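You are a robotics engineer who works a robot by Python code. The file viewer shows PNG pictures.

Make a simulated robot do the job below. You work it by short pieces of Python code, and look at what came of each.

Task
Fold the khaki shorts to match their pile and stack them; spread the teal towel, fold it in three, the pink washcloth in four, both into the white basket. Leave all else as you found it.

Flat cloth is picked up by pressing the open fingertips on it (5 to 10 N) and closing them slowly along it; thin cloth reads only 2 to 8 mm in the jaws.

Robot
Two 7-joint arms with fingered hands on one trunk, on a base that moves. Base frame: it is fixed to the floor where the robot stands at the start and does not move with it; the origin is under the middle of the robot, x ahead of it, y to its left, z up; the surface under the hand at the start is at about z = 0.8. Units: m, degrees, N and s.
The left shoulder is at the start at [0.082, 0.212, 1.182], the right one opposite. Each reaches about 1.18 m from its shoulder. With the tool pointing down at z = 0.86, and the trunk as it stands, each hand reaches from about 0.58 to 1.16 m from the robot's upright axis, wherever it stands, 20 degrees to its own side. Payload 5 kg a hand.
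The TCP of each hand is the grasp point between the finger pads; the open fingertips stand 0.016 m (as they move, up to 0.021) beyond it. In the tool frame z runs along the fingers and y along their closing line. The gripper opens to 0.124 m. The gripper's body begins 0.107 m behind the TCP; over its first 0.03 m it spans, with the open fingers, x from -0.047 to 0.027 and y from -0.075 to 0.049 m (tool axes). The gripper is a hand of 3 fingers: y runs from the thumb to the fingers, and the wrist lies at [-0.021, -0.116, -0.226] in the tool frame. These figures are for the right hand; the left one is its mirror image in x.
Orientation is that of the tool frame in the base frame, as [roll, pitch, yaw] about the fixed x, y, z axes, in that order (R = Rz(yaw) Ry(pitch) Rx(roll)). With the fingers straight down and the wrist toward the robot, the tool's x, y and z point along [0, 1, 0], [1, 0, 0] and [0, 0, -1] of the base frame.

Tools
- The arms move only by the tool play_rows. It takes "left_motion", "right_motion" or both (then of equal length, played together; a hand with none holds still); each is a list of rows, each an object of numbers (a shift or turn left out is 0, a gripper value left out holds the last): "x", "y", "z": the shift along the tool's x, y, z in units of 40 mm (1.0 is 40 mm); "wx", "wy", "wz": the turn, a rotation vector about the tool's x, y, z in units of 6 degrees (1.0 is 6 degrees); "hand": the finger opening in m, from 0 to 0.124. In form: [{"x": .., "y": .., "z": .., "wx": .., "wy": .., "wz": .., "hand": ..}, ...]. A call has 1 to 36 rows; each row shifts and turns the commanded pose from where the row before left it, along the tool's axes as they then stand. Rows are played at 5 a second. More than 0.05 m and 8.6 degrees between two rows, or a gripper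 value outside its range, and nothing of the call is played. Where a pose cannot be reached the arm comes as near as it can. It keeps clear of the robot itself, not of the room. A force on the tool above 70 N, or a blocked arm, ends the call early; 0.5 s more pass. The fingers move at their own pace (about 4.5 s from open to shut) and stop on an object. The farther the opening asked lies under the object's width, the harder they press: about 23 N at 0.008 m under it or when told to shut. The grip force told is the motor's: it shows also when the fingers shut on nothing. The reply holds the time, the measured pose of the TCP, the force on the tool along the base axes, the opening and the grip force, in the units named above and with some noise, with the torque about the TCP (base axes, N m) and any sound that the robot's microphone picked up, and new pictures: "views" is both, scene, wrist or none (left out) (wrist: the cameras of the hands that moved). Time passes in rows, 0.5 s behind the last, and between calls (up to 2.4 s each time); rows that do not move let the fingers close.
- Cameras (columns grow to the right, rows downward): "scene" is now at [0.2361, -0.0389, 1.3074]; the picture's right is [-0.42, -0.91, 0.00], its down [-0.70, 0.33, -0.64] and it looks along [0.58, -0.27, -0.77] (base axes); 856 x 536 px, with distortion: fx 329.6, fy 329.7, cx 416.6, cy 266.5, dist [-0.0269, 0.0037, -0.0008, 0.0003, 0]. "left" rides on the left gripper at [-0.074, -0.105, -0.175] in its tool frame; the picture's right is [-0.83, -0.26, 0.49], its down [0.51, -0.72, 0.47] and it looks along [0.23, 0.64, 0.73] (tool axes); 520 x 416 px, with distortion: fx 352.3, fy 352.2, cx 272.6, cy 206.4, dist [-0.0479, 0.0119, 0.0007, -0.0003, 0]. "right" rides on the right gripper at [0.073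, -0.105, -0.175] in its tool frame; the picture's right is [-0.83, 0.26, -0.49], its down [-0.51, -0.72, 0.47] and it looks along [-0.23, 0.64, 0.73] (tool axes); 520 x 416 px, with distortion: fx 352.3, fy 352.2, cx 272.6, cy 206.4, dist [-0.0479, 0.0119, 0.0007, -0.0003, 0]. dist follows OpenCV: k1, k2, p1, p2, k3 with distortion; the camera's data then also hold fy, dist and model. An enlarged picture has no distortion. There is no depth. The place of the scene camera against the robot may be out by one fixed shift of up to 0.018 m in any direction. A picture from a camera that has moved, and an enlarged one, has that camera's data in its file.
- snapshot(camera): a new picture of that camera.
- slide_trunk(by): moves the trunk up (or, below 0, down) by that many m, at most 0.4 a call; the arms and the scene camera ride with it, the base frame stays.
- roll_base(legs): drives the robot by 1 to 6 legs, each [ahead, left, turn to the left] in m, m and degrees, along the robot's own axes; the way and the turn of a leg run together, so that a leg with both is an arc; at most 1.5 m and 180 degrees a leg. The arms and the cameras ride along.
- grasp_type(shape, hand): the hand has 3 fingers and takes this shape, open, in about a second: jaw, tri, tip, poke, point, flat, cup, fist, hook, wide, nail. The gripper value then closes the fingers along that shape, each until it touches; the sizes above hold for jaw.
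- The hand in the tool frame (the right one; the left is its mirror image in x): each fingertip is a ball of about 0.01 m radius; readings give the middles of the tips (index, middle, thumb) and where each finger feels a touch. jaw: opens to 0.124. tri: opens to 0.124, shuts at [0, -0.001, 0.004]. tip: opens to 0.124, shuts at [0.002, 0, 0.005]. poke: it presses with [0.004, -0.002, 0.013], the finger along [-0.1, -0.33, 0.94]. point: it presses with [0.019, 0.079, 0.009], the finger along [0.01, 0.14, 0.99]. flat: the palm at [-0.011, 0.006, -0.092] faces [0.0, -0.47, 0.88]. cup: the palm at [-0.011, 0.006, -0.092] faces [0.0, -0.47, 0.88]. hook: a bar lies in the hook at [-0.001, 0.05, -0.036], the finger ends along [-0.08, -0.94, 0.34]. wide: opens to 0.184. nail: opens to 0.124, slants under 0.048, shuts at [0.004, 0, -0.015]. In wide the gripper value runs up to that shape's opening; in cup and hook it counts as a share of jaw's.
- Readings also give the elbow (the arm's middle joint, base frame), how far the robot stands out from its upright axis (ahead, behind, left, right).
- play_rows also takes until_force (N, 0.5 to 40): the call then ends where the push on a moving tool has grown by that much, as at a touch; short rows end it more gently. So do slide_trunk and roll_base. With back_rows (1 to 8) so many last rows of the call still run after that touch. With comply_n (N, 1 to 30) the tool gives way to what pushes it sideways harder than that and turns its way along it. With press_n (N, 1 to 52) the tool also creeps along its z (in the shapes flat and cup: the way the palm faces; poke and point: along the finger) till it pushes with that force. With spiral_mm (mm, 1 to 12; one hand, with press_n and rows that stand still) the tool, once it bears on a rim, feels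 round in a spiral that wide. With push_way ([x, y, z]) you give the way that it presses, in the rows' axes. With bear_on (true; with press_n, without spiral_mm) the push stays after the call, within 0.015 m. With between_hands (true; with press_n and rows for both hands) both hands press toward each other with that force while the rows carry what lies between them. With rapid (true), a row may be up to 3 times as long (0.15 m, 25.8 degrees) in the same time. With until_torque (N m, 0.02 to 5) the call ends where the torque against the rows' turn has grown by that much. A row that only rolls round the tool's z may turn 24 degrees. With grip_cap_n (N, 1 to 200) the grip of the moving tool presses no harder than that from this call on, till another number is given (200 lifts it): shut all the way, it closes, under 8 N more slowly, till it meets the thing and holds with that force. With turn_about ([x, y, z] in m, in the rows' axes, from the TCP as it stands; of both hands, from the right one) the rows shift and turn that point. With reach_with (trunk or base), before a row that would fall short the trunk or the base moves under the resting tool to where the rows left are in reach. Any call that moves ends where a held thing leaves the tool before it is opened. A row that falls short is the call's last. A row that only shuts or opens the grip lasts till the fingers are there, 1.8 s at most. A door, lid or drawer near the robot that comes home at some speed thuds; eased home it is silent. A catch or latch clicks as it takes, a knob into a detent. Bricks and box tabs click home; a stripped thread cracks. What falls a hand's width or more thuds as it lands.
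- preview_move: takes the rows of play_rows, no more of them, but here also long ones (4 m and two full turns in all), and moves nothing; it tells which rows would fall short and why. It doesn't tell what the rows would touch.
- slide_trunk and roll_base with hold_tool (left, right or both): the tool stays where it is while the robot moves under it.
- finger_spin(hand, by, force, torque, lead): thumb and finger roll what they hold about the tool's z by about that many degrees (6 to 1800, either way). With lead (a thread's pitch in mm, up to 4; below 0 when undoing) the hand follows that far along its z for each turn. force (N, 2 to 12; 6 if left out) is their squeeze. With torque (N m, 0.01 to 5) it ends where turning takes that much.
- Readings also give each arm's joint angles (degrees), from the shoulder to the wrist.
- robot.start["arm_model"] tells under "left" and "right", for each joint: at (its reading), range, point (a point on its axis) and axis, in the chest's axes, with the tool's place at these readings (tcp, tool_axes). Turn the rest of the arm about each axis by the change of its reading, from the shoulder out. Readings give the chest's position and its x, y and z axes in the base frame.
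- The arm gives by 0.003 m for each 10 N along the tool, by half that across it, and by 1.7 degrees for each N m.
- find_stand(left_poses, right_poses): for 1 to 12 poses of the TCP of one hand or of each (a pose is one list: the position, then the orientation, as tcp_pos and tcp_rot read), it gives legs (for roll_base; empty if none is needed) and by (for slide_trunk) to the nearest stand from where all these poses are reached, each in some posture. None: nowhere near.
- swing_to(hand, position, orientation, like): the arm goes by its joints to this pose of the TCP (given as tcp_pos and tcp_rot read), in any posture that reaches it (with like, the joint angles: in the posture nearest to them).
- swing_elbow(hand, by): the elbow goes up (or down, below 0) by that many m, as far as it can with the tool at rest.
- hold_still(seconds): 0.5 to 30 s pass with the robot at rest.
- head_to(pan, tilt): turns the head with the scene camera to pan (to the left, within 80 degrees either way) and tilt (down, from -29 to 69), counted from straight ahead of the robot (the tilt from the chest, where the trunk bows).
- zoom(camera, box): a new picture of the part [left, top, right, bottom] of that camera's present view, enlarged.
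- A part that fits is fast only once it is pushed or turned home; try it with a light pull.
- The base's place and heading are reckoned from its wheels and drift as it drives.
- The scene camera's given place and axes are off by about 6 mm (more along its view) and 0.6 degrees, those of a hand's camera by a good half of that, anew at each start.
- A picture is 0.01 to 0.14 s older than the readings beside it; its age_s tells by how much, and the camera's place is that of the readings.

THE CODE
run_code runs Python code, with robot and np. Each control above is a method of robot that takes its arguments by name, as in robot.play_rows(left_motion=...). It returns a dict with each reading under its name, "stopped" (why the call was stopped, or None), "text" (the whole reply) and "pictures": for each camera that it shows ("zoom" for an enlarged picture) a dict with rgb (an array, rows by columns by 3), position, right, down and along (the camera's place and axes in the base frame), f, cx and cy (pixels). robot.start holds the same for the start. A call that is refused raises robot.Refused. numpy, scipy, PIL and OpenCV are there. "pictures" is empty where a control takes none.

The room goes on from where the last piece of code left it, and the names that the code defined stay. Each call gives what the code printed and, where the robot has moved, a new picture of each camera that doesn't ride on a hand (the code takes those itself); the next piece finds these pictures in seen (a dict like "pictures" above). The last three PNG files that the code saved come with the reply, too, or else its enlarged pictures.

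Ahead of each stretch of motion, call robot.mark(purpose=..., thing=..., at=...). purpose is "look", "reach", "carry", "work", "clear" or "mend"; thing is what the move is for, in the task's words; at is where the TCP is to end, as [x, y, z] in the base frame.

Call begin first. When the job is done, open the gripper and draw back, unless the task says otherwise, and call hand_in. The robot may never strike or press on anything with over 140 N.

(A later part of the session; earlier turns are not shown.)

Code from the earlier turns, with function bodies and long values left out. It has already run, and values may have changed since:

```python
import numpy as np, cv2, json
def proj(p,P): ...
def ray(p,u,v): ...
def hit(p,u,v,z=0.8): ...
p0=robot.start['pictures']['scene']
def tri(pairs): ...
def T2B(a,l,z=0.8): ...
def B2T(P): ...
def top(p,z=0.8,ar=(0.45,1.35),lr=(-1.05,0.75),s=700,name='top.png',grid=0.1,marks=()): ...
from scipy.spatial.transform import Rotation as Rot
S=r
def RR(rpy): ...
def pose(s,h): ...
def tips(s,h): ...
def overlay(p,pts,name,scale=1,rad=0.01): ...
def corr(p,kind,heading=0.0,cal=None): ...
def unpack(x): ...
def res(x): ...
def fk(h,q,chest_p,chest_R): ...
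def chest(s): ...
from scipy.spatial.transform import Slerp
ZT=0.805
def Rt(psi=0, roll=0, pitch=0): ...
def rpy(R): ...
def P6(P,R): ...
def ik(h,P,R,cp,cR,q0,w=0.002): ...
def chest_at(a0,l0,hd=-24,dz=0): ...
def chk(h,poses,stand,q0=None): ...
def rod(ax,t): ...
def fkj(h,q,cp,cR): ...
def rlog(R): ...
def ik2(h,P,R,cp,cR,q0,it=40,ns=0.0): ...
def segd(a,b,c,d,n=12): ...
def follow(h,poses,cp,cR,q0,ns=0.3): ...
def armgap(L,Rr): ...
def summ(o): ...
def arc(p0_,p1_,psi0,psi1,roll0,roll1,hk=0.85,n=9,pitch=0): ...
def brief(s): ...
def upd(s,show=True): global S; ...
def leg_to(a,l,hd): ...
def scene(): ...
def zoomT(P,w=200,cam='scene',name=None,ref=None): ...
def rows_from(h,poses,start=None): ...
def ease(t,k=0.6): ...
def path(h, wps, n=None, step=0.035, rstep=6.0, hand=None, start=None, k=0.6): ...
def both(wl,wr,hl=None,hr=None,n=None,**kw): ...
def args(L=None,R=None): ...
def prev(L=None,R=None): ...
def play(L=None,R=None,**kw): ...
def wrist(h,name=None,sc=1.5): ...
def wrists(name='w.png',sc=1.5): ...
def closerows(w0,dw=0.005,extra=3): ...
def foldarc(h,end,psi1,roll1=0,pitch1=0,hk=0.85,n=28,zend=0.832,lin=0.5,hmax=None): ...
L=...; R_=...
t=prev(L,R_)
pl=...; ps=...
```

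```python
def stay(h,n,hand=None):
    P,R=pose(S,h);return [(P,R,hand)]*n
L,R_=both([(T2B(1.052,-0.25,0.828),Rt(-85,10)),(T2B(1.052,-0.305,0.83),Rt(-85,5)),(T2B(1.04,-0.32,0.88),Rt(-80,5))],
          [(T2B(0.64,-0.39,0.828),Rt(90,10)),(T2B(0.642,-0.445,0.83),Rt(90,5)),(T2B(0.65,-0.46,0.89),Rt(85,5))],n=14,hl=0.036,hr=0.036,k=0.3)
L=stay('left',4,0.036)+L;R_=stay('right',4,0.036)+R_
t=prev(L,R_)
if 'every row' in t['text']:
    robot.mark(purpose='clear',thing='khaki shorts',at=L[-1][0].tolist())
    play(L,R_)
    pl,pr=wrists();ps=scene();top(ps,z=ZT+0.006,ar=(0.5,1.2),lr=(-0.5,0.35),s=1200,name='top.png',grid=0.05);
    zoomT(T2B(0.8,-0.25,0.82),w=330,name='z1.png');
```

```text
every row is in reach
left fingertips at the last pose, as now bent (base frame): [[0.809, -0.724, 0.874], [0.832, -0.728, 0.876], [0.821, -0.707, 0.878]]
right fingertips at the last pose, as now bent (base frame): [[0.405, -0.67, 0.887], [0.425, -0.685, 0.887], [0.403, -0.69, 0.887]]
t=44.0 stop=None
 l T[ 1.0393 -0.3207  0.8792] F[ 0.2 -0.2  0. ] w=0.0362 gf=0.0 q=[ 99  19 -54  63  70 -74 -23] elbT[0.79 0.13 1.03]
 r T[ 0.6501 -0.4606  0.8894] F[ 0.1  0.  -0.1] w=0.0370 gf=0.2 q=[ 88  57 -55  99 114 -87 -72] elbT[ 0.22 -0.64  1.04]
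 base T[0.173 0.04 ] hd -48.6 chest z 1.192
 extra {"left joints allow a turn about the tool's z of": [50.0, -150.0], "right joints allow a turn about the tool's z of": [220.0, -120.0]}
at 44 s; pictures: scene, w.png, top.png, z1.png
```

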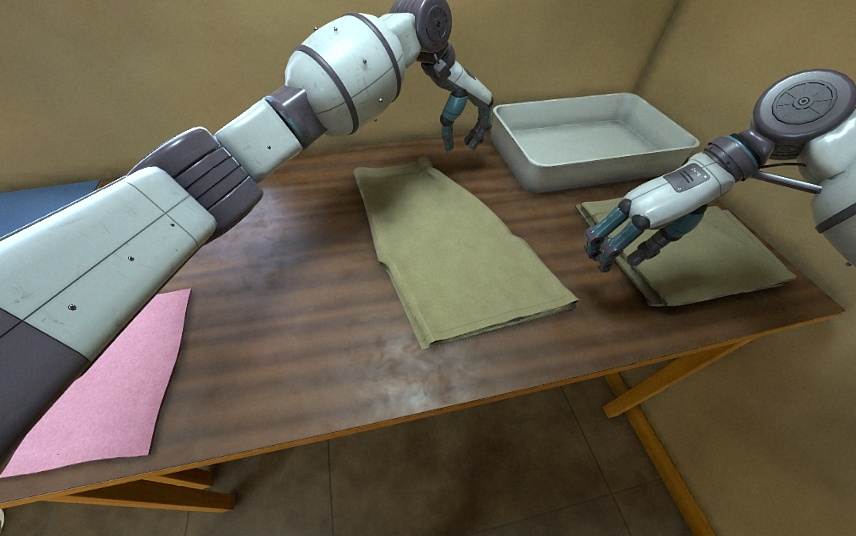

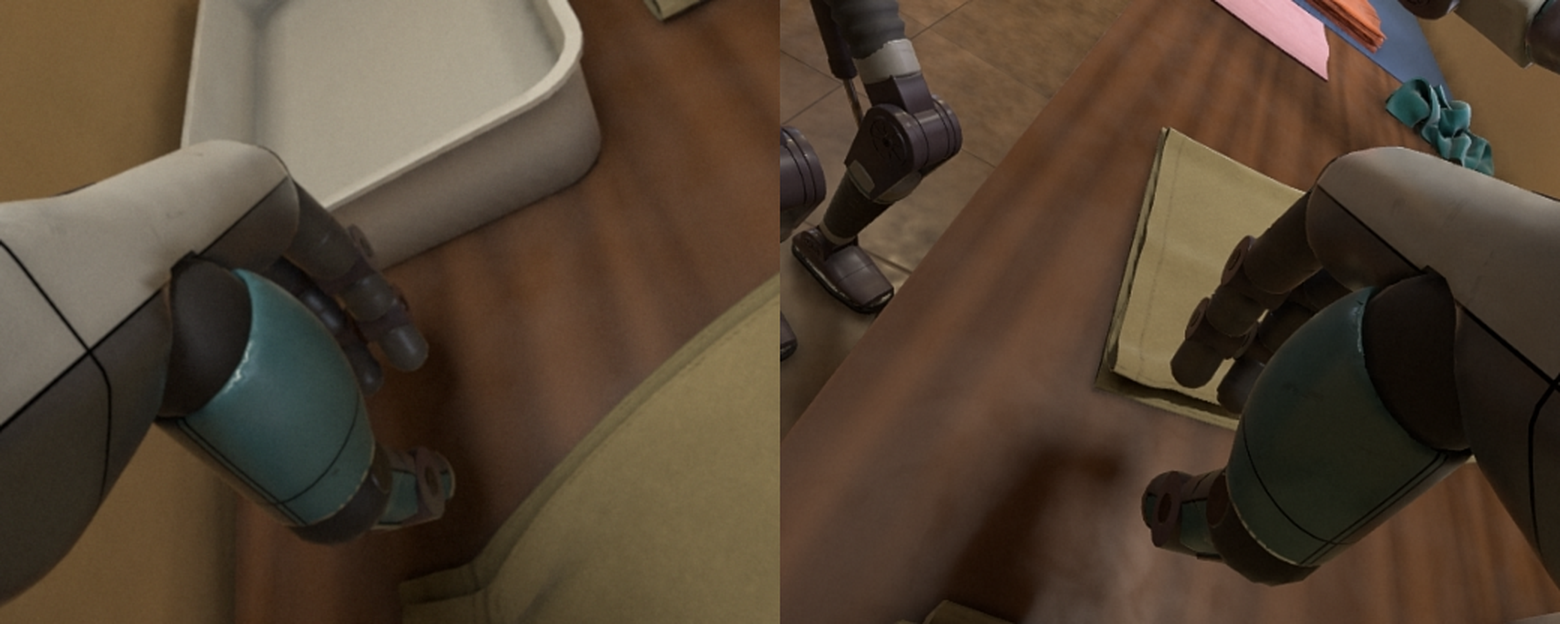

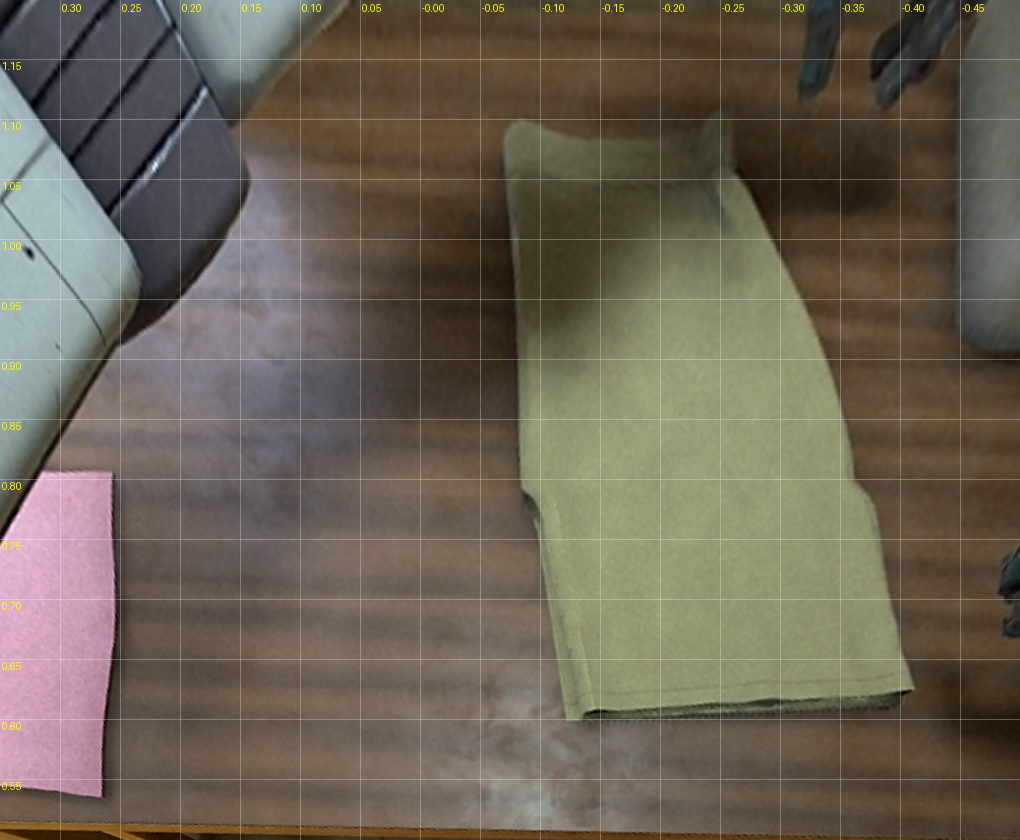

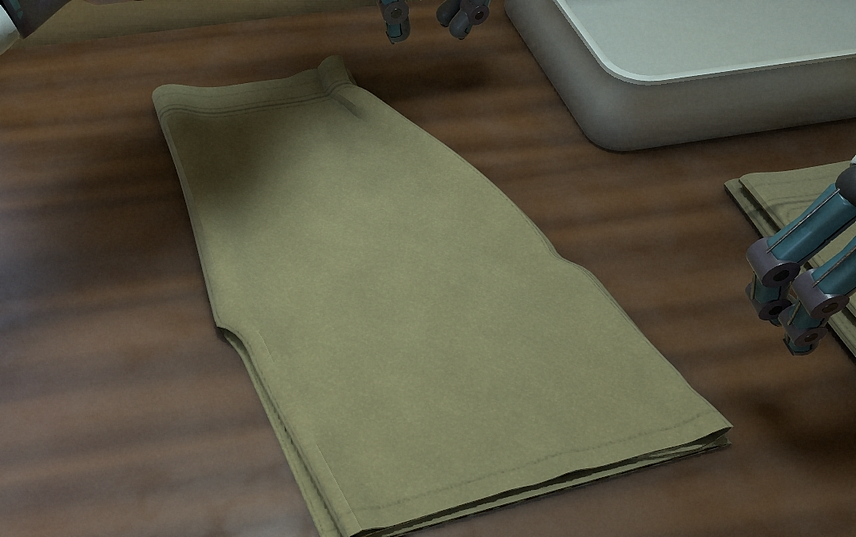

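```python
# pile and basket by two views
P0=corr(p0,'scene');
ps=scene();print(B2T(ps['position']))
zp=zoomT(T2B(0.72,-0.69,0.82),w=260);top(zp,z=0.825,ar=(0.5,0.95),lr=(-0.92,-0.45),s=1600,name='top.png',grid=0.05);
zk=zoomT(T2B(1.03,-0.66,0.85),w=260);top(zk,z=0.885,ar=(0.85,1.3),lr=(-0.95,-0.35),s=1400,name='t1.png',grid=0.05);
cp,cR=chest(S)
def seq(pl_,pr_,pit,rol):
    Lp=[(T2B(0.80,-0.122,0.82),Rt(pl_)),(T2B(0.80,-0.14,1.12),Rt(pl_)),(T2B(0.82,-0.35,1.13),Rt(pl_,rol/2)),(T2B(0.84,-0.572,1.10),Rt(pl_,rol)),(T2B(0.72,-0.572,0.98),Rt(pl_,rol,pit/2)),(T2B(0.605,-0.572,0.86),Rt(pl_,rol,pit))]
    Rp=[(T2B(0.81,-0.34,0.82),Rt(pr_)),(T2B(0.81,-0.358,1.12),Rt(pr_)),(T2B(0.825,-0.568,1.13),Rt(pr_,rol/2)),(T2B(0.84,-0.79,1.10),Rt(pr_,rol)),(T2B(0.72,-0.79,0.98),Rt(pr_,rol,pit/2)),(T2B(0.605,-0.79,0.86),Rt(pr_,rol,pit))]
    return Lp,Rp
for c in [(-20,0,-20,-15),(-25,-10,-20,-10),(-20,0,0,-15)]:
    Lp,Rp=seq(*c)
    Lo=follow('left',Lp,cp,cR,np.array(S['left_joint angles']));Ro=follow('right',Rp,cp,cR,np.array(S['right_joint angles']))
    print(c,summ(Lo),'|',summ(Ro),'gap %.2f'%armgap(Lo,Ro))
    for l,r_ in zip(Lo,Ro): print('  ',l['q'].round(0),B2T(l['pts'][3]).round(2),B2T(l['pts'][5]).round(2),'|',r_['q'].round(0),B2T(r_['pts'][3]).round(2),B2T(r_['pts'][5]).round(2))
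    prev(Lp,Rp)
```

```text
[ 0.38942773 -0.06357289  1.29759396]
(-20, 0, -20, -15) e 0.000 m  14 elb l[-0.09 0.38] z>1.02 | e 0.000 m  33 elb l[-0.67 -0.60] z>1.00 gap 0.12
   [ 94.  49. -79. 129.  34. -87.  82.] [0.76 0.38 1.04] [ 0.7  -0.06  1.05] | [ 91.  44. -69. 111.  46. -68.  41.] [ 0.33 -0.6   1.  ] [ 0.69 -0.36  1.05]
   [134.  47. -81. 126.  71. -95.  81.] [0.78 0.35 1.26] [ 0.7  -0.08  1.35] | [120.  44. -67. 109.  73. -82.  39.] [ 0.36 -0.62  1.19] [ 0.69 -0.38  1.35]
   [132.  25. -83. 105.  64. -89.  86.] [0.81 0.17 1.27] [ 0.72 -0.26  1.35] | [120.  51. -67.  93.  74. -78.  13.] [ 0.31 -0.65  1.19] [ 0.71 -0.56  1.36]
   [125.   2. -80.  75.  52. -79.  83.] [ 0.76 -0.02  1.22] [ 0.74 -0.46  1.3 ] | [118.  49. -64.  66.  72. -71. -16.] [ 0.32 -0.64  1.18] [ 0.72 -0.75  1.32]
   [117.  -1. -88.  91.  34. -88.  99.] [ 0.75 -0.05  1.15] [ 0.58 -0.46  1.16] | [ 97.  71. -58.  91.  73. -50.  -8.] [ 0.14 -0.67  1.12] [ 0.57 -0.75  1.18]
   [ 101.   -9.  -94.   94.   10. -100.  102.] [ 0.69 -0.09  1.02] [ 0.44 -0.46  1.02] | [ 76.  87. -61. 102.  72. -16.  -2.] [ 0.01 -0.64  1.15] [ 0.42 -0.75  1.03]
every row is in reach
left fingertips at the last pose, as now bent (base frame): [[0.333, -0.795, 0.867], [0.351, -0.779, 0.864], [0.303, -0.752, 0.844]]
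right fingertips at the last pose, as now bent (base frame): [[0.261, -0.972, 0.864], [0.249, -0.993, 0.87], [0.207, -0.957, 0.848]]
(-25, -10, -20, -10) e 0.000 m  13 elb l[-0.10 0.39] z>1.03 | e 0.000 m  30 elb l[-0.67 -0.60] z>1.01 gap 0.12
   [ 92.  50. -76. 129.  34. -84.  75.] [0.75 0.39 1.03] [ 0.7  -0.05  1.05] | [ 92.  43. -71. 113.  41. -73.  53.] [ 0.34 -0.6   1.01] [ 0.69 -0.34  1.05]
   [131.  48. -79. 126.  71. -93.  76.] [0.78 0.35 1.25] [ 0.7  -0.07  1.35] | [123.  44. -71. 111.  69. -85.  50.] [ 0.37 -0.62  1.2 ] [ 0.69 -0.36  1.35]
   [132.  25. -82. 104.  65. -88.  80.] [0.81 0.17 1.27] [ 0.72 -0.26  1.35] | [121.  51. -69.  94.  71. -79.  25.] [ 0.31 -0.65  1.19] [ 0.71 -0.55  1.35]
   [126.   1. -81.  72.  55. -79.  75.] [ 0.76 -0.03  1.23] [ 0.74 -0.47  1.31] | [118.  50. -65.  67.  70. -71.  -4.] [ 0.32 -0.64  1.18] [ 0.72 -0.75  1.32]
   [119.  -2. -89.  89.  38. -87.  92.] [ 0.75 -0.05  1.17] [ 0.59 -0.47  1.17] | [ 97.  71. -60.  92.  71. -50.   5.] [ 0.13 -0.67  1.12] [ 0.57 -0.75  1.18]
   [105. -10. -96.  93.  16. -99.  98.] [ 0.69 -0.1   1.05] [ 0.44 -0.47  1.02] | [ 77.  87. -62. 102.  64. -16.  16.] [ 0.01 -0.64  1.15] [ 0.42 -0.75  1.03]
every row is in reach
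left fingertips at the last pose, as now bent (base frame): [[0.331, -0.796, 0.865], [0.35, -0.781, 0.865], [0.305, -0.749, 0.844]]
right fingertips at the last pose, as now bent (base frame): [[0.259, -0.976, 0.866], [0.244, -0.996, 0.868], [0.21, -0.953, 0.848]]
(-20, 0, 0, -15) e 0.000 m  15 elb l[-0.07 0.38] z>1.04 | e 0.000 m  33 elb l[-0.67 -0.60] z>1.00 gap 0.12
   [ 94.  49. -79. 129.  34. -87.  82.] [0.76 0.38 1.04] [ 0.7  -0.06  1.05] | [ 91.  44. -69. 111.  46. -68.  41.] [ 0.33 -0.6   1.  ] [ 0.69 -0.36  1.05]
   [134.  47. -81. 126.  71. -95.  81.] [0.78 0.35 1.26] [ 0.7  -0.08  1.35] | [120.  44. -67. 109.  73. -82.  39.] [ 0.36 -0.62  1.19] [ 0.69 -0.38  1.35]
   [132.  25. -83. 105.  64. -89.  86.] [0.81 0.17 1.27] [ 0.72 -0.26  1.35] | [120.  51. -67.  93.  74. -78.  13.] [ 0.31 -0.65  1.19] [ 0.71 -0.56  1.36]
   [125.   2. -80.  75.  52. -79.  83.] [ 0.76 -0.02  1.22] [ 0.74 -0.46  1.3 ] | [118.  49. -64.  66.  72. -71. -16.] [ 0.32 -0.64  1.18] [ 0.72 -0.75  1.32]
   [118.   0. -86.  89.  43. -84.  98.] [ 0.76 -0.04  1.15] [ 0.62 -0.46  1.18] | [102.  66. -61.  87.  73. -62. -10.] [ 0.18 -0.67  1.13] [ 0.6  -0.75  1.2 ]
   [106.  -5. -91.  94.  31. -90. 108.] [ 0.72 -0.07  1.06] [ 0.5  -0.46  1.06] | [ 86.  80. -61.  98.  74. -46.  -9.] [ 0.06 -0.66  1.13] [ 0.49 -0.75  1.08]
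every row is in reach
left fingertips at the last pose, as now bent (base frame): [[0.334, -0.796, 0.859], [0.351, -0.779, 0.853], [0.299, -0.75, 0.853]]
right fingertips at the last pose, as now bent (base frame): [[0.26, -0.972, 0.854], [0.25, -0.994, 0.86], [0.205, -0.956, 0.858]]
at 44 s; pictures: scene, top.png, t1.png
```

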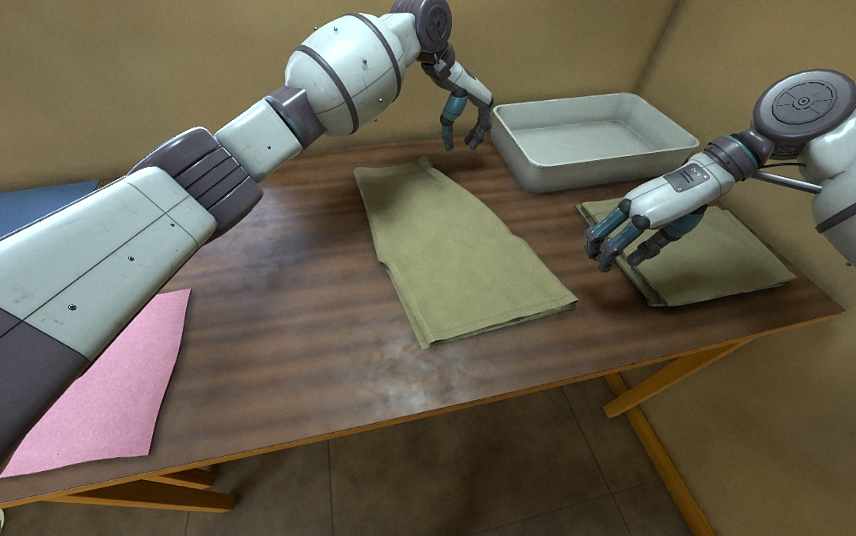

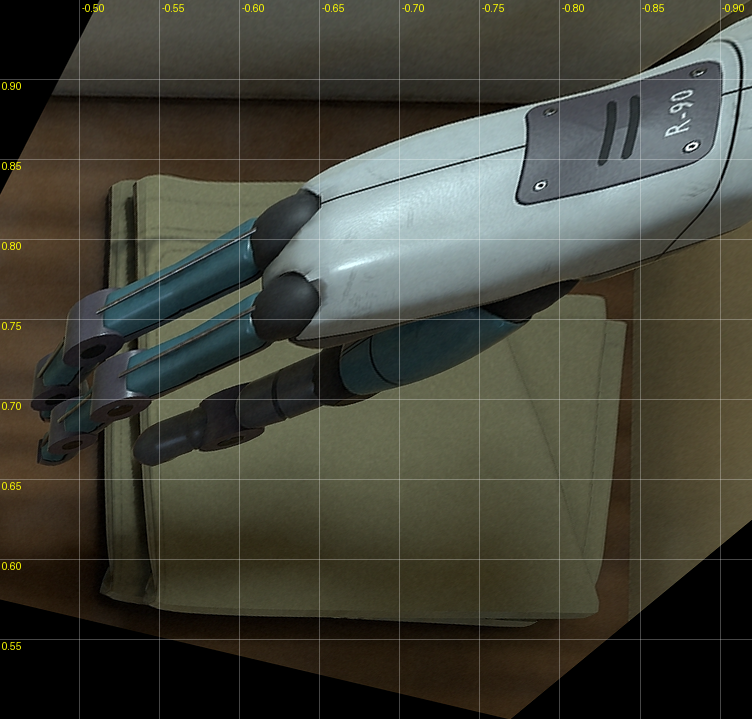

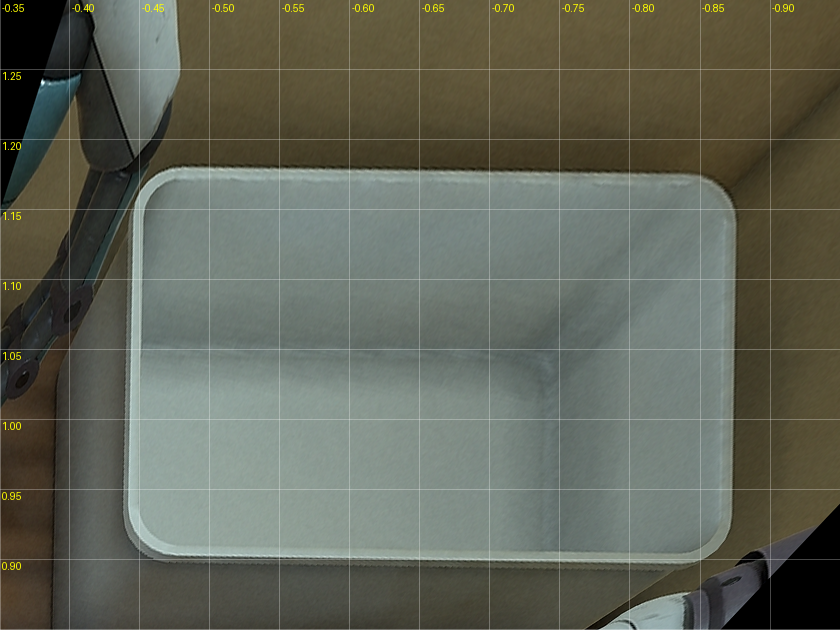

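```python
L,R_=both([(T2B(0.92,-0.19,0.90),Rt(-50)),(T2B(0.803,-0.122,0.85),Rt(-15))],[(T2B(0.73,-0.40,0.905),Rt(40)),(T2B(0.808,-0.338,0.85),Rt(-8))],hl=0.05,hr=0.05,rstep=6.5,k=0.4)
print(len(L));t=prev(L,R_)
if 'every row' in t['text']:
    robot.mark(purpose='reach',thing='khaki shorts, fold line at the crotch',at=L[-1][0].tolist())
    play(L,R_)
    pl,pr=wrists()
    mk=[B2T(x) for h in('left','right') for x in tips(S,h)]
    top(pl,z=ZT+0.004,ar=(0.7,0.95),lr=(-0.42,-0.02),s=2000,name='t1.png',grid=0.02,marks=mk)
    top(pr,z=ZT+0.004,ar=(0.7,0.95),lr=(-0.42,-0.02),s=2000,name='t2.png',grid=0.02,marks=mk);
```

```text
17
every row is in reach
left fingertips at the last pose, as now bent (base frame): [[0.7, -0.462, 0.845], [0.715, -0.443, 0.845], [0.661, -0.419, 0.846]]
right fingertips at the last pose, as now bent (base frame): [[0.629, -0.644, 0.845], [0.616, -0.666, 0.845], [0.576, -0.622, 0.847]]
t=47.9 stop=None
 l T[ 0.8026 -0.1215  0.85  ] F[0.1 0.1 0.3] w=0.0485 gf=0.1 q=[  75   41  -53  130   27 -102   70] elbT[0.71 0.35 0.92]
 r T[ 0.8088 -0.3378  0.8503] F[0.2 0.1 0.1] w=0.0492 gf=0.1 q=[ 90  42 -65 114  43 -76  48] elbT[ 0.34 -0.6   1.  ]
 base T[0.173 0.04 ] hd -48.6 chest z 1.192
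 extra {"left joints allow a turn about the tool's z of": [250.0, -80.0], "right joints allow a turn about the tool's z of": [120.0, -210.0]}
at 48 s; pictures: scene, w.png, t1.png, t2.png
```

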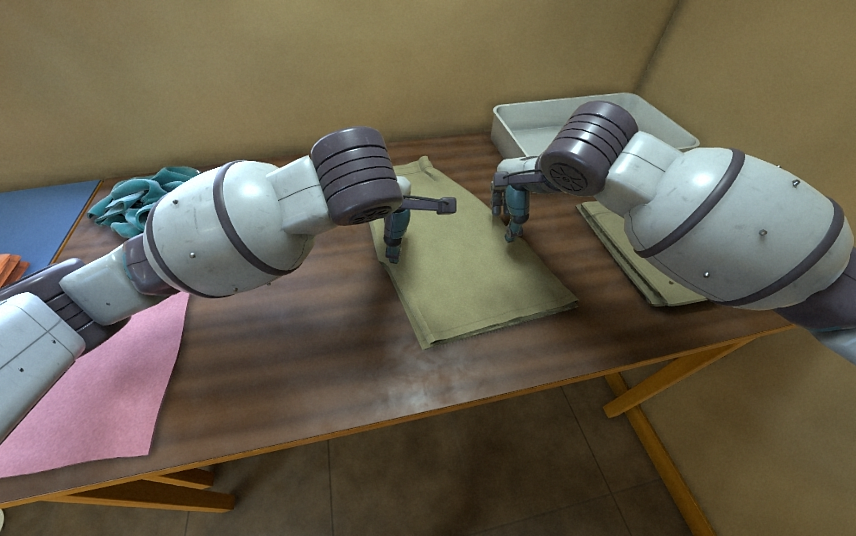

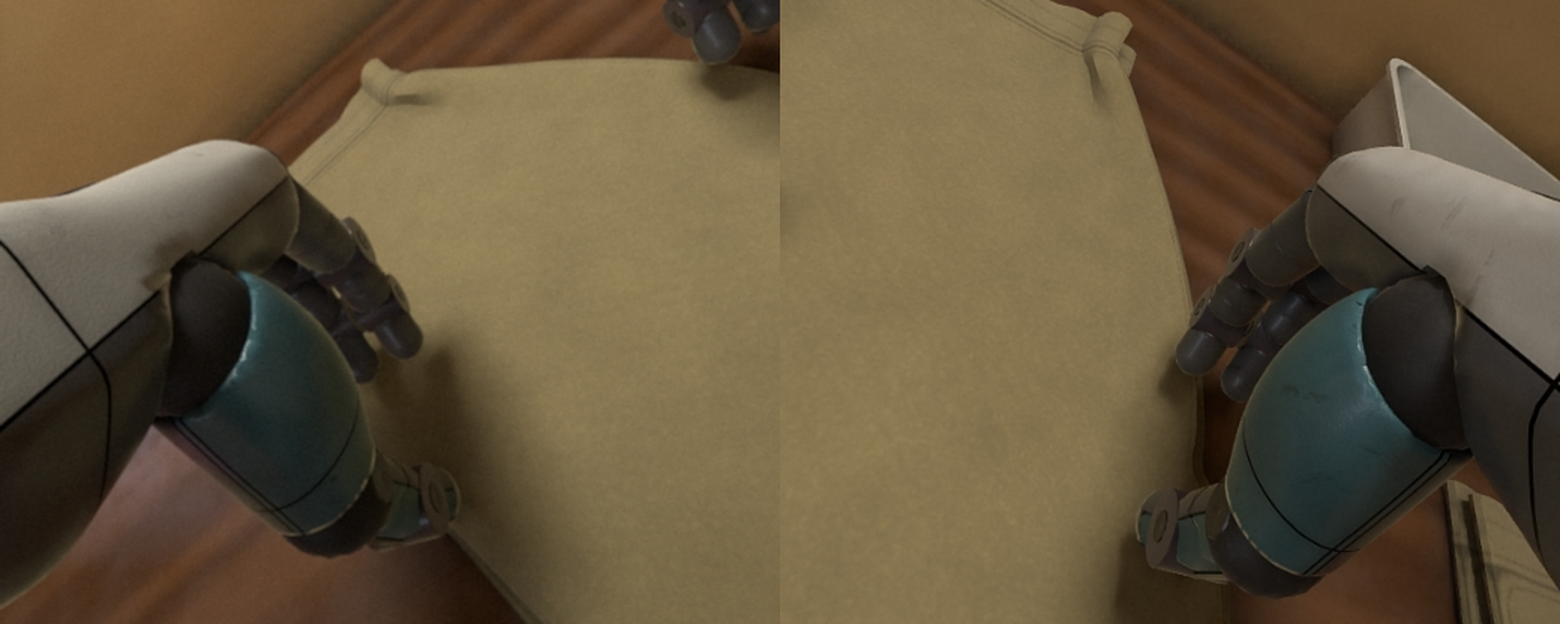

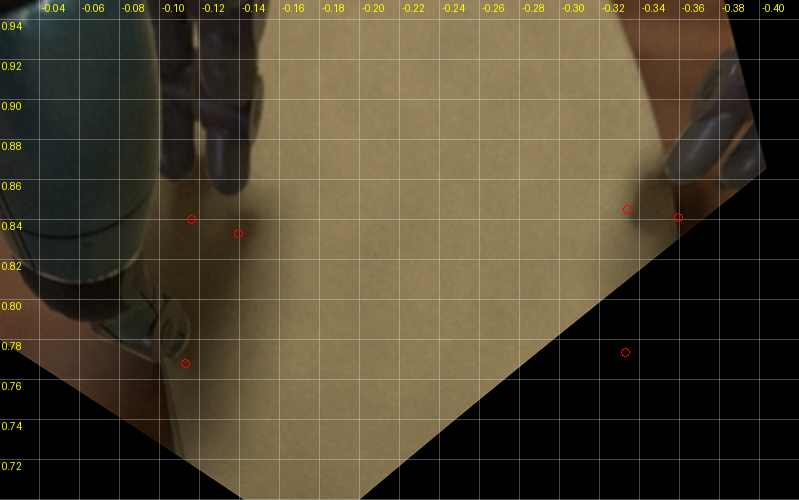

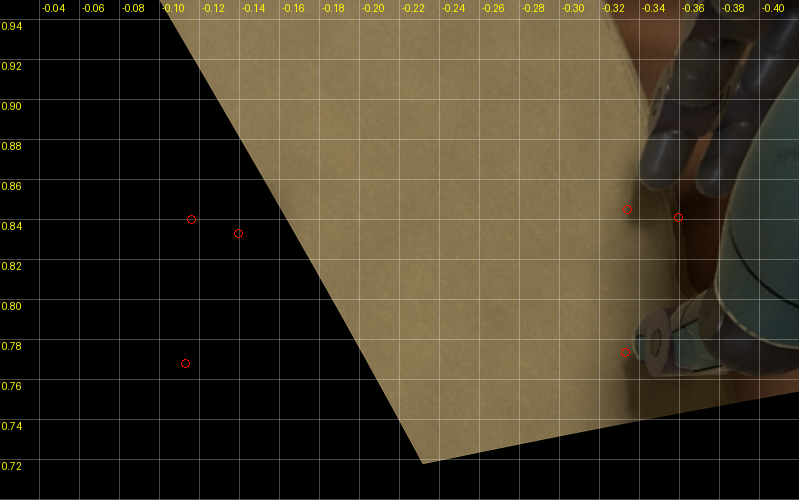

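```python
robot.mark(purpose='reach',thing='khaki shorts, fold line at the crotch',at=T2B(0.802,-0.124,0.82).tolist())
upd(robot.swing_elbow(hand='left',by=0.09))
L,R_=both([(T2B(0.802,-0.124,0.836),Rt(-13))],[(T2B(0.807,-0.332,0.836),Rt(-6))],n=2)
L+= [L[-1]]*7;R_+=[R_[-1]]*7
play(L,R_,press_n=8)
if min(S['left_force'][2],S['right_force'][2])>5:
    robot.mark(purpose='work',thing='khaki shorts, pinch the fold line',at=S['left_tcp_pos'])
    cr=closerows(0.05)
    upd(robot.play_rows(left_motion=cr,right_motion=cr,press_n=8))
pl,pr=wrists();zoomT(T2B(0.8,-0.23,0.82),w=220,name='z1.png');
```

```text
t=49.1 stop=None
 l T[ 0.8025 -0.1216  0.8497] F[ 0.2  0.1 -0.1] w=0.0485 gf=0.1 q=[ 89  47 -70 129  34 -96  81] elbT[0.75 0.36 1.01]
 r T[ 0.8088 -0.3377  0.8501] F[ 0.  -0.1  0.1] w=0.0492 gf=0.1 q=[ 90  42 -65 114  43 -76  48] elbT[ 0.34 -0.6   1.  ]
 base T[0.173 0.04 ] hd -48.6 chest z 1.192
t=51.4 stop=None
 l T[ 0.8017 -0.1242  0.8183] F[0.9 0.6 7.3] w=0.0499 gf=0.1 q=[ 87  46 -71 128  30 -96  83] elbT[0.74 0.36 0.99]
 r T[ 0.8067 -0.3319  0.8213] F[ 0.8 -1.2  7.9] w=0.0485 gf=0.1 q=[ 88  42 -66 113  41 -74  47] elbT[ 0.33 -0.59  0.99]
 base T[0.173 0.04 ] hd -48.6 chest z 1.192
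 extra {'left_mean force': [0.71, -0.18, 3.52], 'right_mean force': [-0.05, -0.79, 4.62], "left joints allow a turn about the tool's z of": [260.0, -80.0], "right joints allow a turn about the tool's z of": [120.0, -210.0]}
t=56.0 stop=None
 l T[ 0.8019 -0.1243  0.8174] F[ 1.1 -0.6  9.2] w=0.0086 gf=22.8 q=[ 86  46 -70 128  30 -96  83] elbT[0.74 0.36 0.99]
 r T[ 0.8069 -0.3316  0.8206] F[1.8 0.5 8.3] w=0.0125 gf=22.5 q=[ 87  42 -66 113  41 -73  47] elbT[ 0.33 -0.59  0.98]
 base T[0.173 0.04 ] hd -48.6 chest z 1.192
 extra {'left_mean force': [0.58, -0.92, 7.83], 'right_mean force': [1.2, -0.05, 7.82], "left joints allow a turn about the tool's z of": [260.0, -80.0], "right joints allow a turn about the tool's z of": [120.0, -210.0]}
at 56 s; pictures: scene, w.png, z1.png
```

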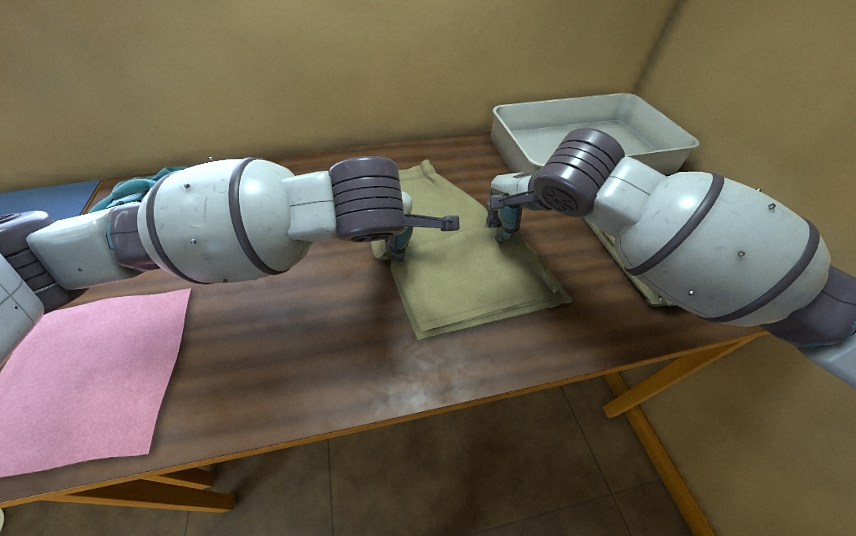

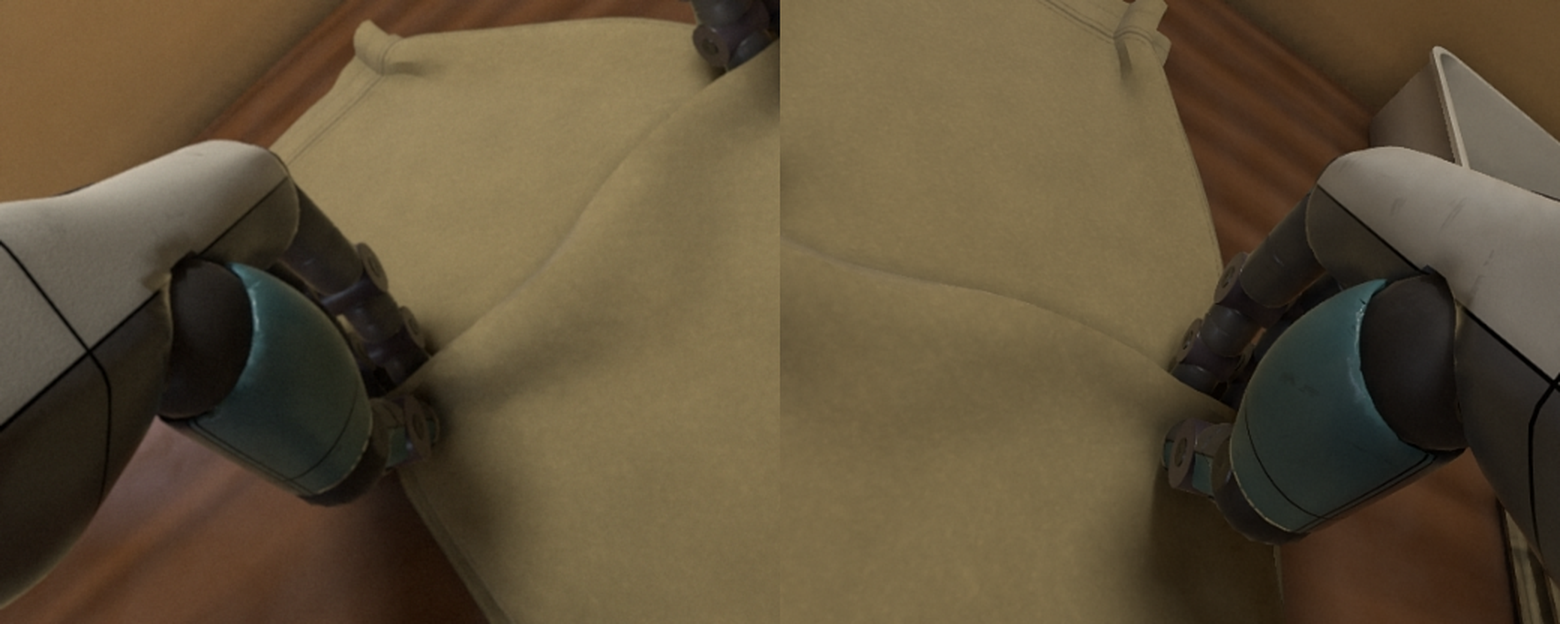

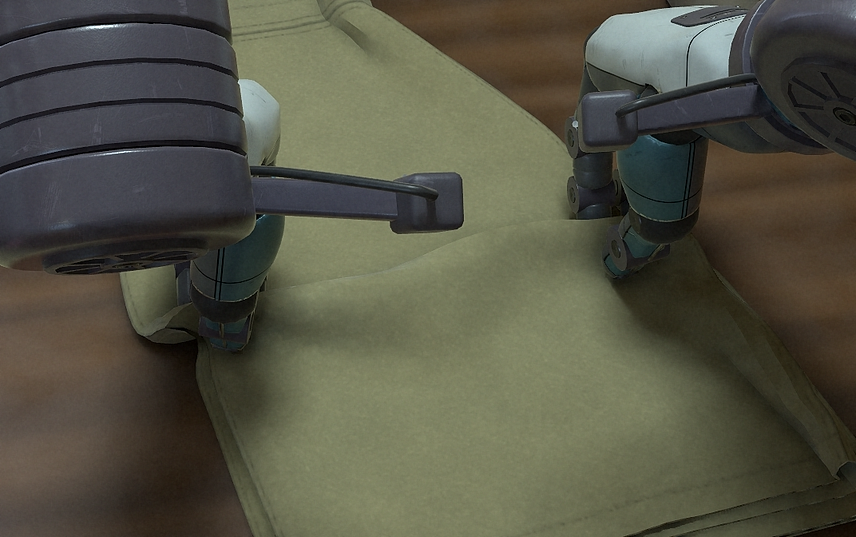

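```python
L,R_=both([(T2B(0.802,-0.124,0.92),Rt(-13))],[(T2B(0.807,-0.332,0.92),Rt(-6))],n=7)
robot.mark(purpose='work',thing='khaki shorts, lift by the fold line',at=L[-1][0].tolist())
play(L,R_)
pl,pr=wrists();zoomT(T2B(0.75,-0.23,0.86),w=300,name='z1.png');
```

```text
t=57.9 stop=None
 l T[ 0.8026 -0.1246  0.9153] F[ 0.3 -0.4 -0.7] w=0.0072 gf=22.6 q=[  93   45  -64  130   40 -104   81] elbT[0.76 0.34 1.02]
 r T[ 0.8074 -0.3327  0.9149] F[-0.   0.5 -0.7] w=0.0122 gf=22.8 q=[ 94  41 -62 115  49 -82  46] elbT[ 0.35 -0.6   1.02]
 base T[0.173 0.04 ] hd -48.6 chest z 1.191
 extra {"left joints allow a turn about the tool's z of": [260.0, -80.0], "right joints allow a turn about the tool's z of": [120.0, -210.0]}
at 58 s; pictures: scene, w.png, z1.png
```

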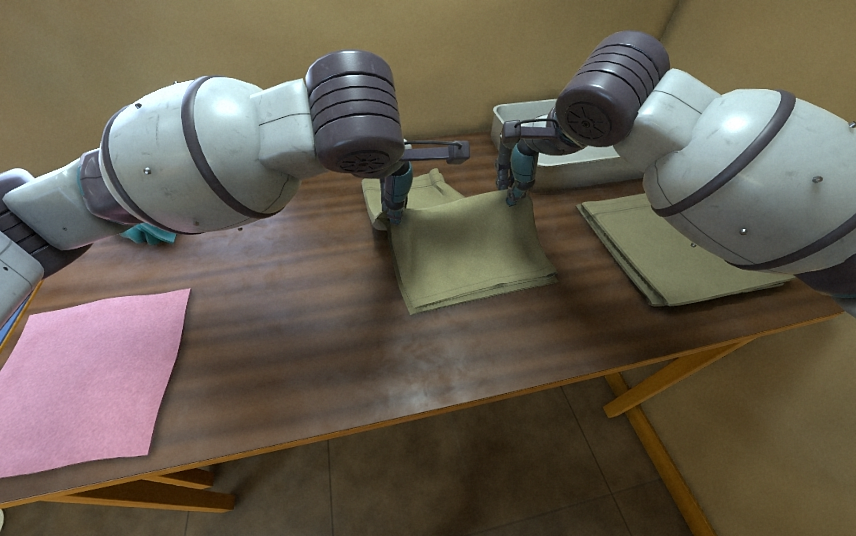

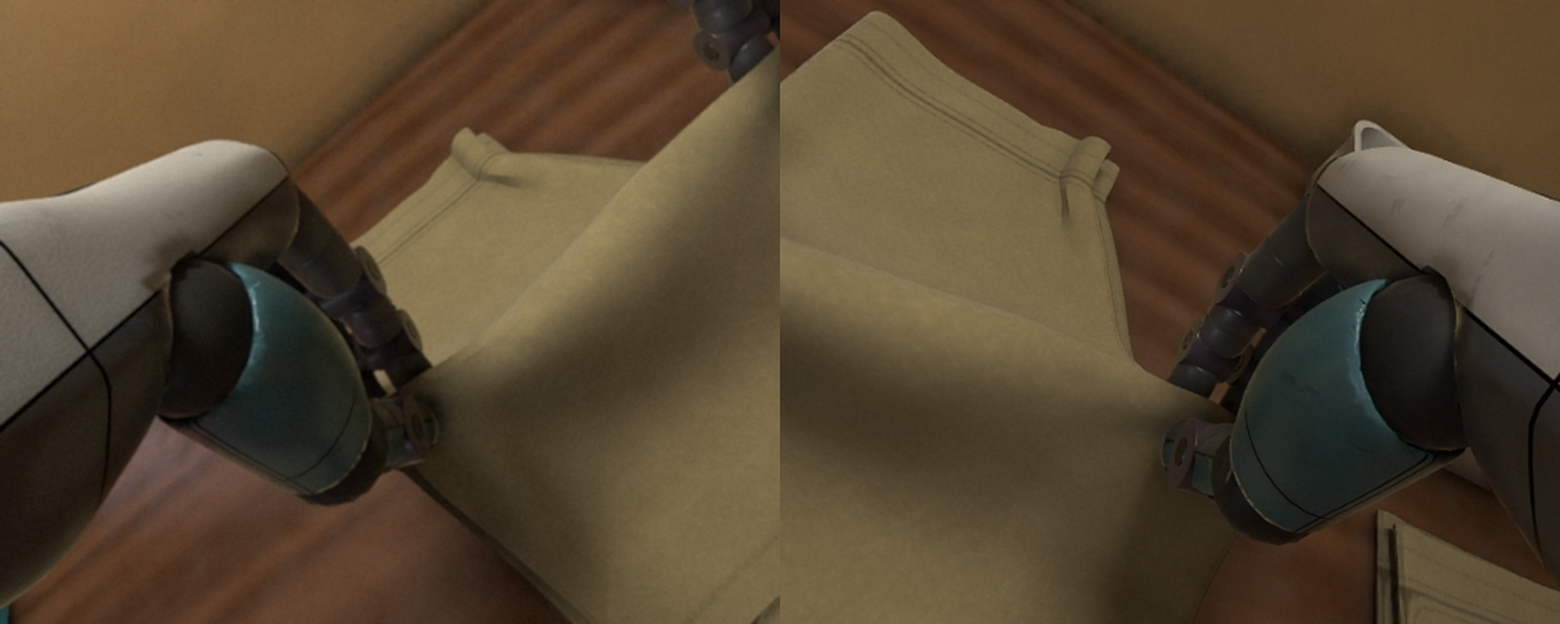

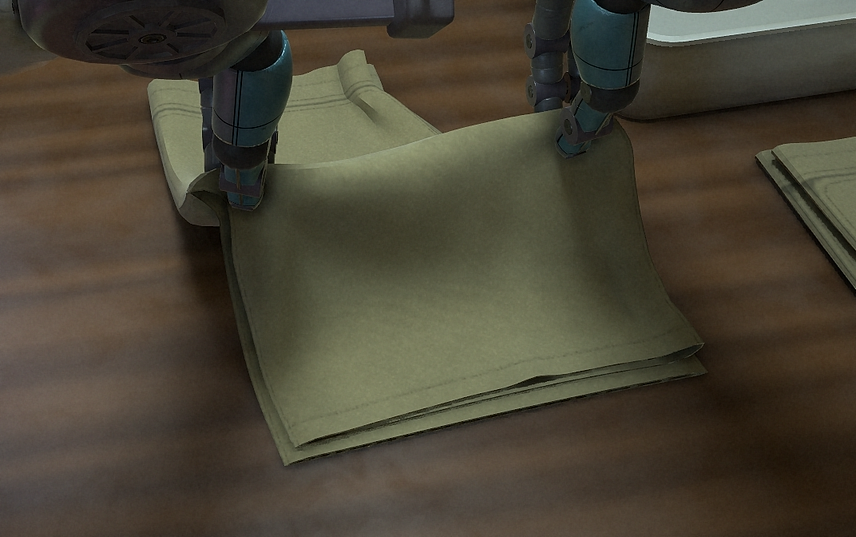

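```python
L,R_=both([(T2B(0.803,-0.126,1.04),Rt(-13)),(T2B(0.805,-0.17,1.125),Rt(-14,-1)),(T2B(0.815,-0.37,1.14),Rt(-16,-6)),(T2B(0.822,-0.574,1.125),Rt(-18,-12))],
          [(T2B(0.807,-0.334,1.04),Rt(-6)),(T2B(0.808,-0.378,1.125),Rt(-7,-1)),(T2B(0.815,-0.578,1.14),Rt(-9,-6)),(T2B(0.820,-0.782,1.125),Rt(-12,-12))],n=30,k=0.7)
t=prev(L,R_)
if 'every row' in t['text']:
    robot.mark(purpose='carry',thing='khaki shorts to their pile',at=L[-1][0].tolist())
    play(L,R_)
    pl,pr=wrists();zoomT(T2B(0.8,-0.68,0.95),w=330,name='z1.png');
```

```text
every row is in reach
left fingertips at the last pose, as now bent (base frame): [[0.522, -0.874, 1.121], [0.536, -0.856, 1.119], [0.511, -0.855, 1.122]]
right fingertips at the last pose, as now bent (base frame): [[0.448, -1.05, 1.119], [0.433, -1.07, 1.125], [0.426, -1.043, 1.122]]
t=65.2 stop=None
 l T[ 0.8233 -0.5736  1.1243] F[ 0.1 -0.4 -1.6] w=0.0050 gf=23.2 q=[128  -1 -80  72  55 -85  82] elbT[ 0.75 -0.04  1.24]
 r T[ 0.8208 -0.7824  1.1236] F[-0.   0.5 -1. ] w=0.0103 gf=22.3 q=[112  50 -53  73  62 -77  -1] elbT[ 0.31 -0.64  1.15]
 base T[0.173 0.04 ] hd -48.6 chest z 1.192
 extra {"left joints allow a turn about the tool's z of": [130.0, -60.0], "right joints allow a turn about the tool's z of": [70.0, -70.0]}
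at 66 s; pictures: scene, w.png, z1.png
```

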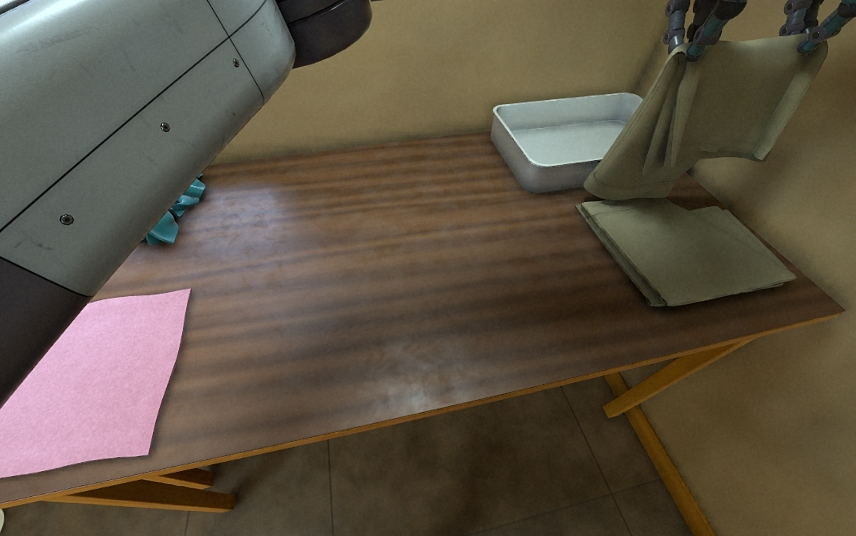

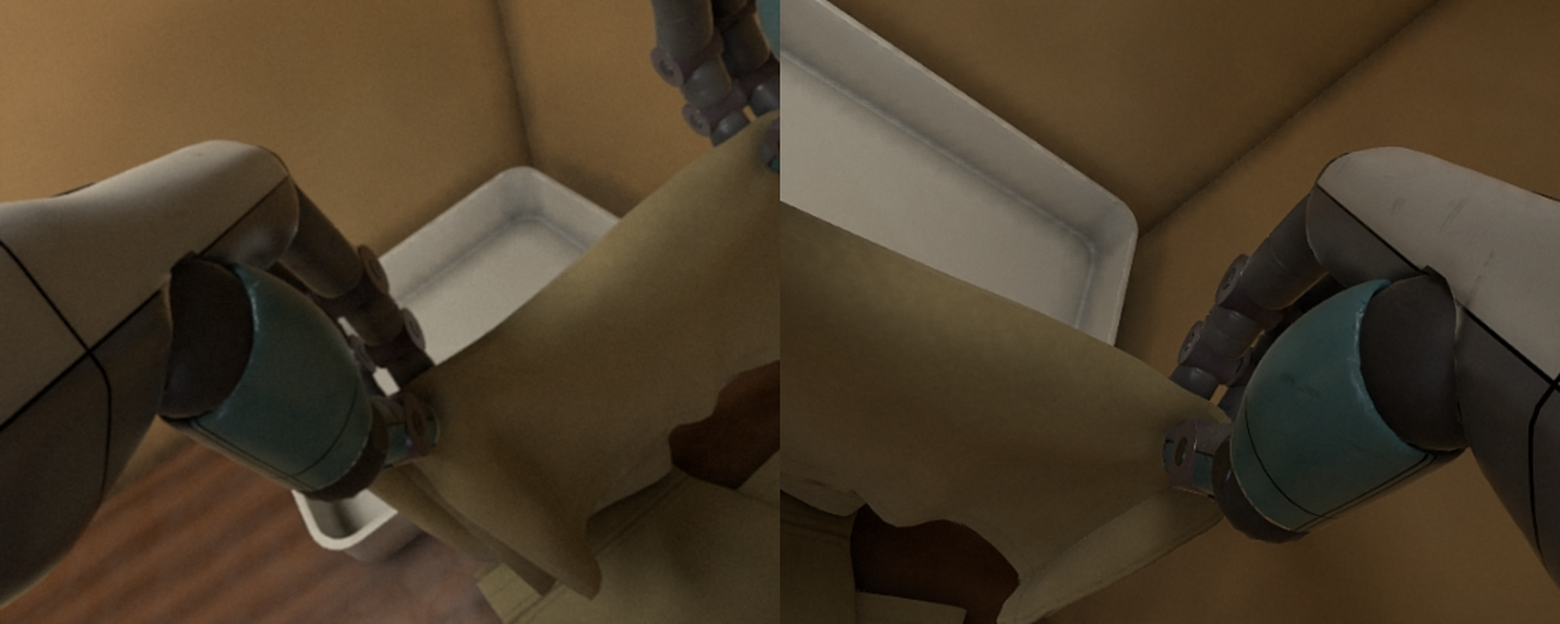

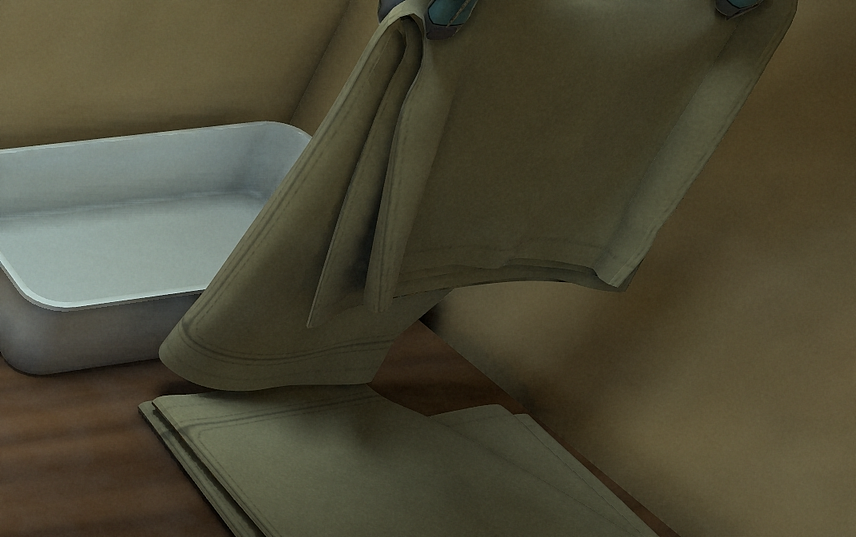

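```python
wl=[];wr=[]
for a_,z_,pit in [(0.812,1.09,0),(0.765,1.035,-4),(0.70,0.962,-11),(0.615,0.872,-20)]:
    wl.append((T2B(a_+0.001,-0.574,z_),Rt(-18,-12,pit)));wr.append((T2B(a_-0.001,-0.782,z_),Rt(-12,-12,pit)))
L,R_=both(wl,wr,n=20,k=0.4)
t=prev(L,R_)
if 'every row' in t['text']:
    robot.mark(purpose='carry',thing='khaki shorts onto their pile',at=L[-1][0].tolist())
    play(L,R_)
    pl,pr=wrists()
    top(pl,z=0.84,ar=(0.5,0.95),lr=(-0.92,-0.45),s=1500,name='t1.png',grid=0.05)
    top(pr,z=0.84,ar=(0.5,0.95),lr=(-0.92,-0.45),s=1500,name='t2.png',grid=0.05);
```

```text
every row is in reach
left fingertips at the last pose, as now bent (base frame): [[0.332, -0.792, 0.872], [0.349, -0.773, 0.87], [0.324, -0.772, 0.866]]
right fingertips at the last pose, as now bent (base frame): [[0.258, -0.966, 0.874], [0.242, -0.984, 0.876], [0.237, -0.958, 0.869]]
t=70.8 stop=None
 l T[ 0.6163 -0.5741  0.8714] F[0.1 0.  0.1] w=0.0048 gf=22.9 q=[ 104  -10  -94   92   14 -102  102] elbT[ 0.69 -0.1   1.04]
 r T[ 0.6123 -0.7816  0.8738] F[0.4 0.5 0.9] w=0.0101 gf=23.5 q=[ 70  87 -53 104  53 -20  28] elbT[ 0.01 -0.64  1.15]
 base T[0.173 0.04 ] hd -48.6 chest z 1.192
 extra {"left joints allow a turn about the tool's z of": [100.0, -50.0], "right joints allow a turn about the tool's z of": [0.0, 0.0]}
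at 71 s; pictures: scene, w.png, t1.png, t2.png
```

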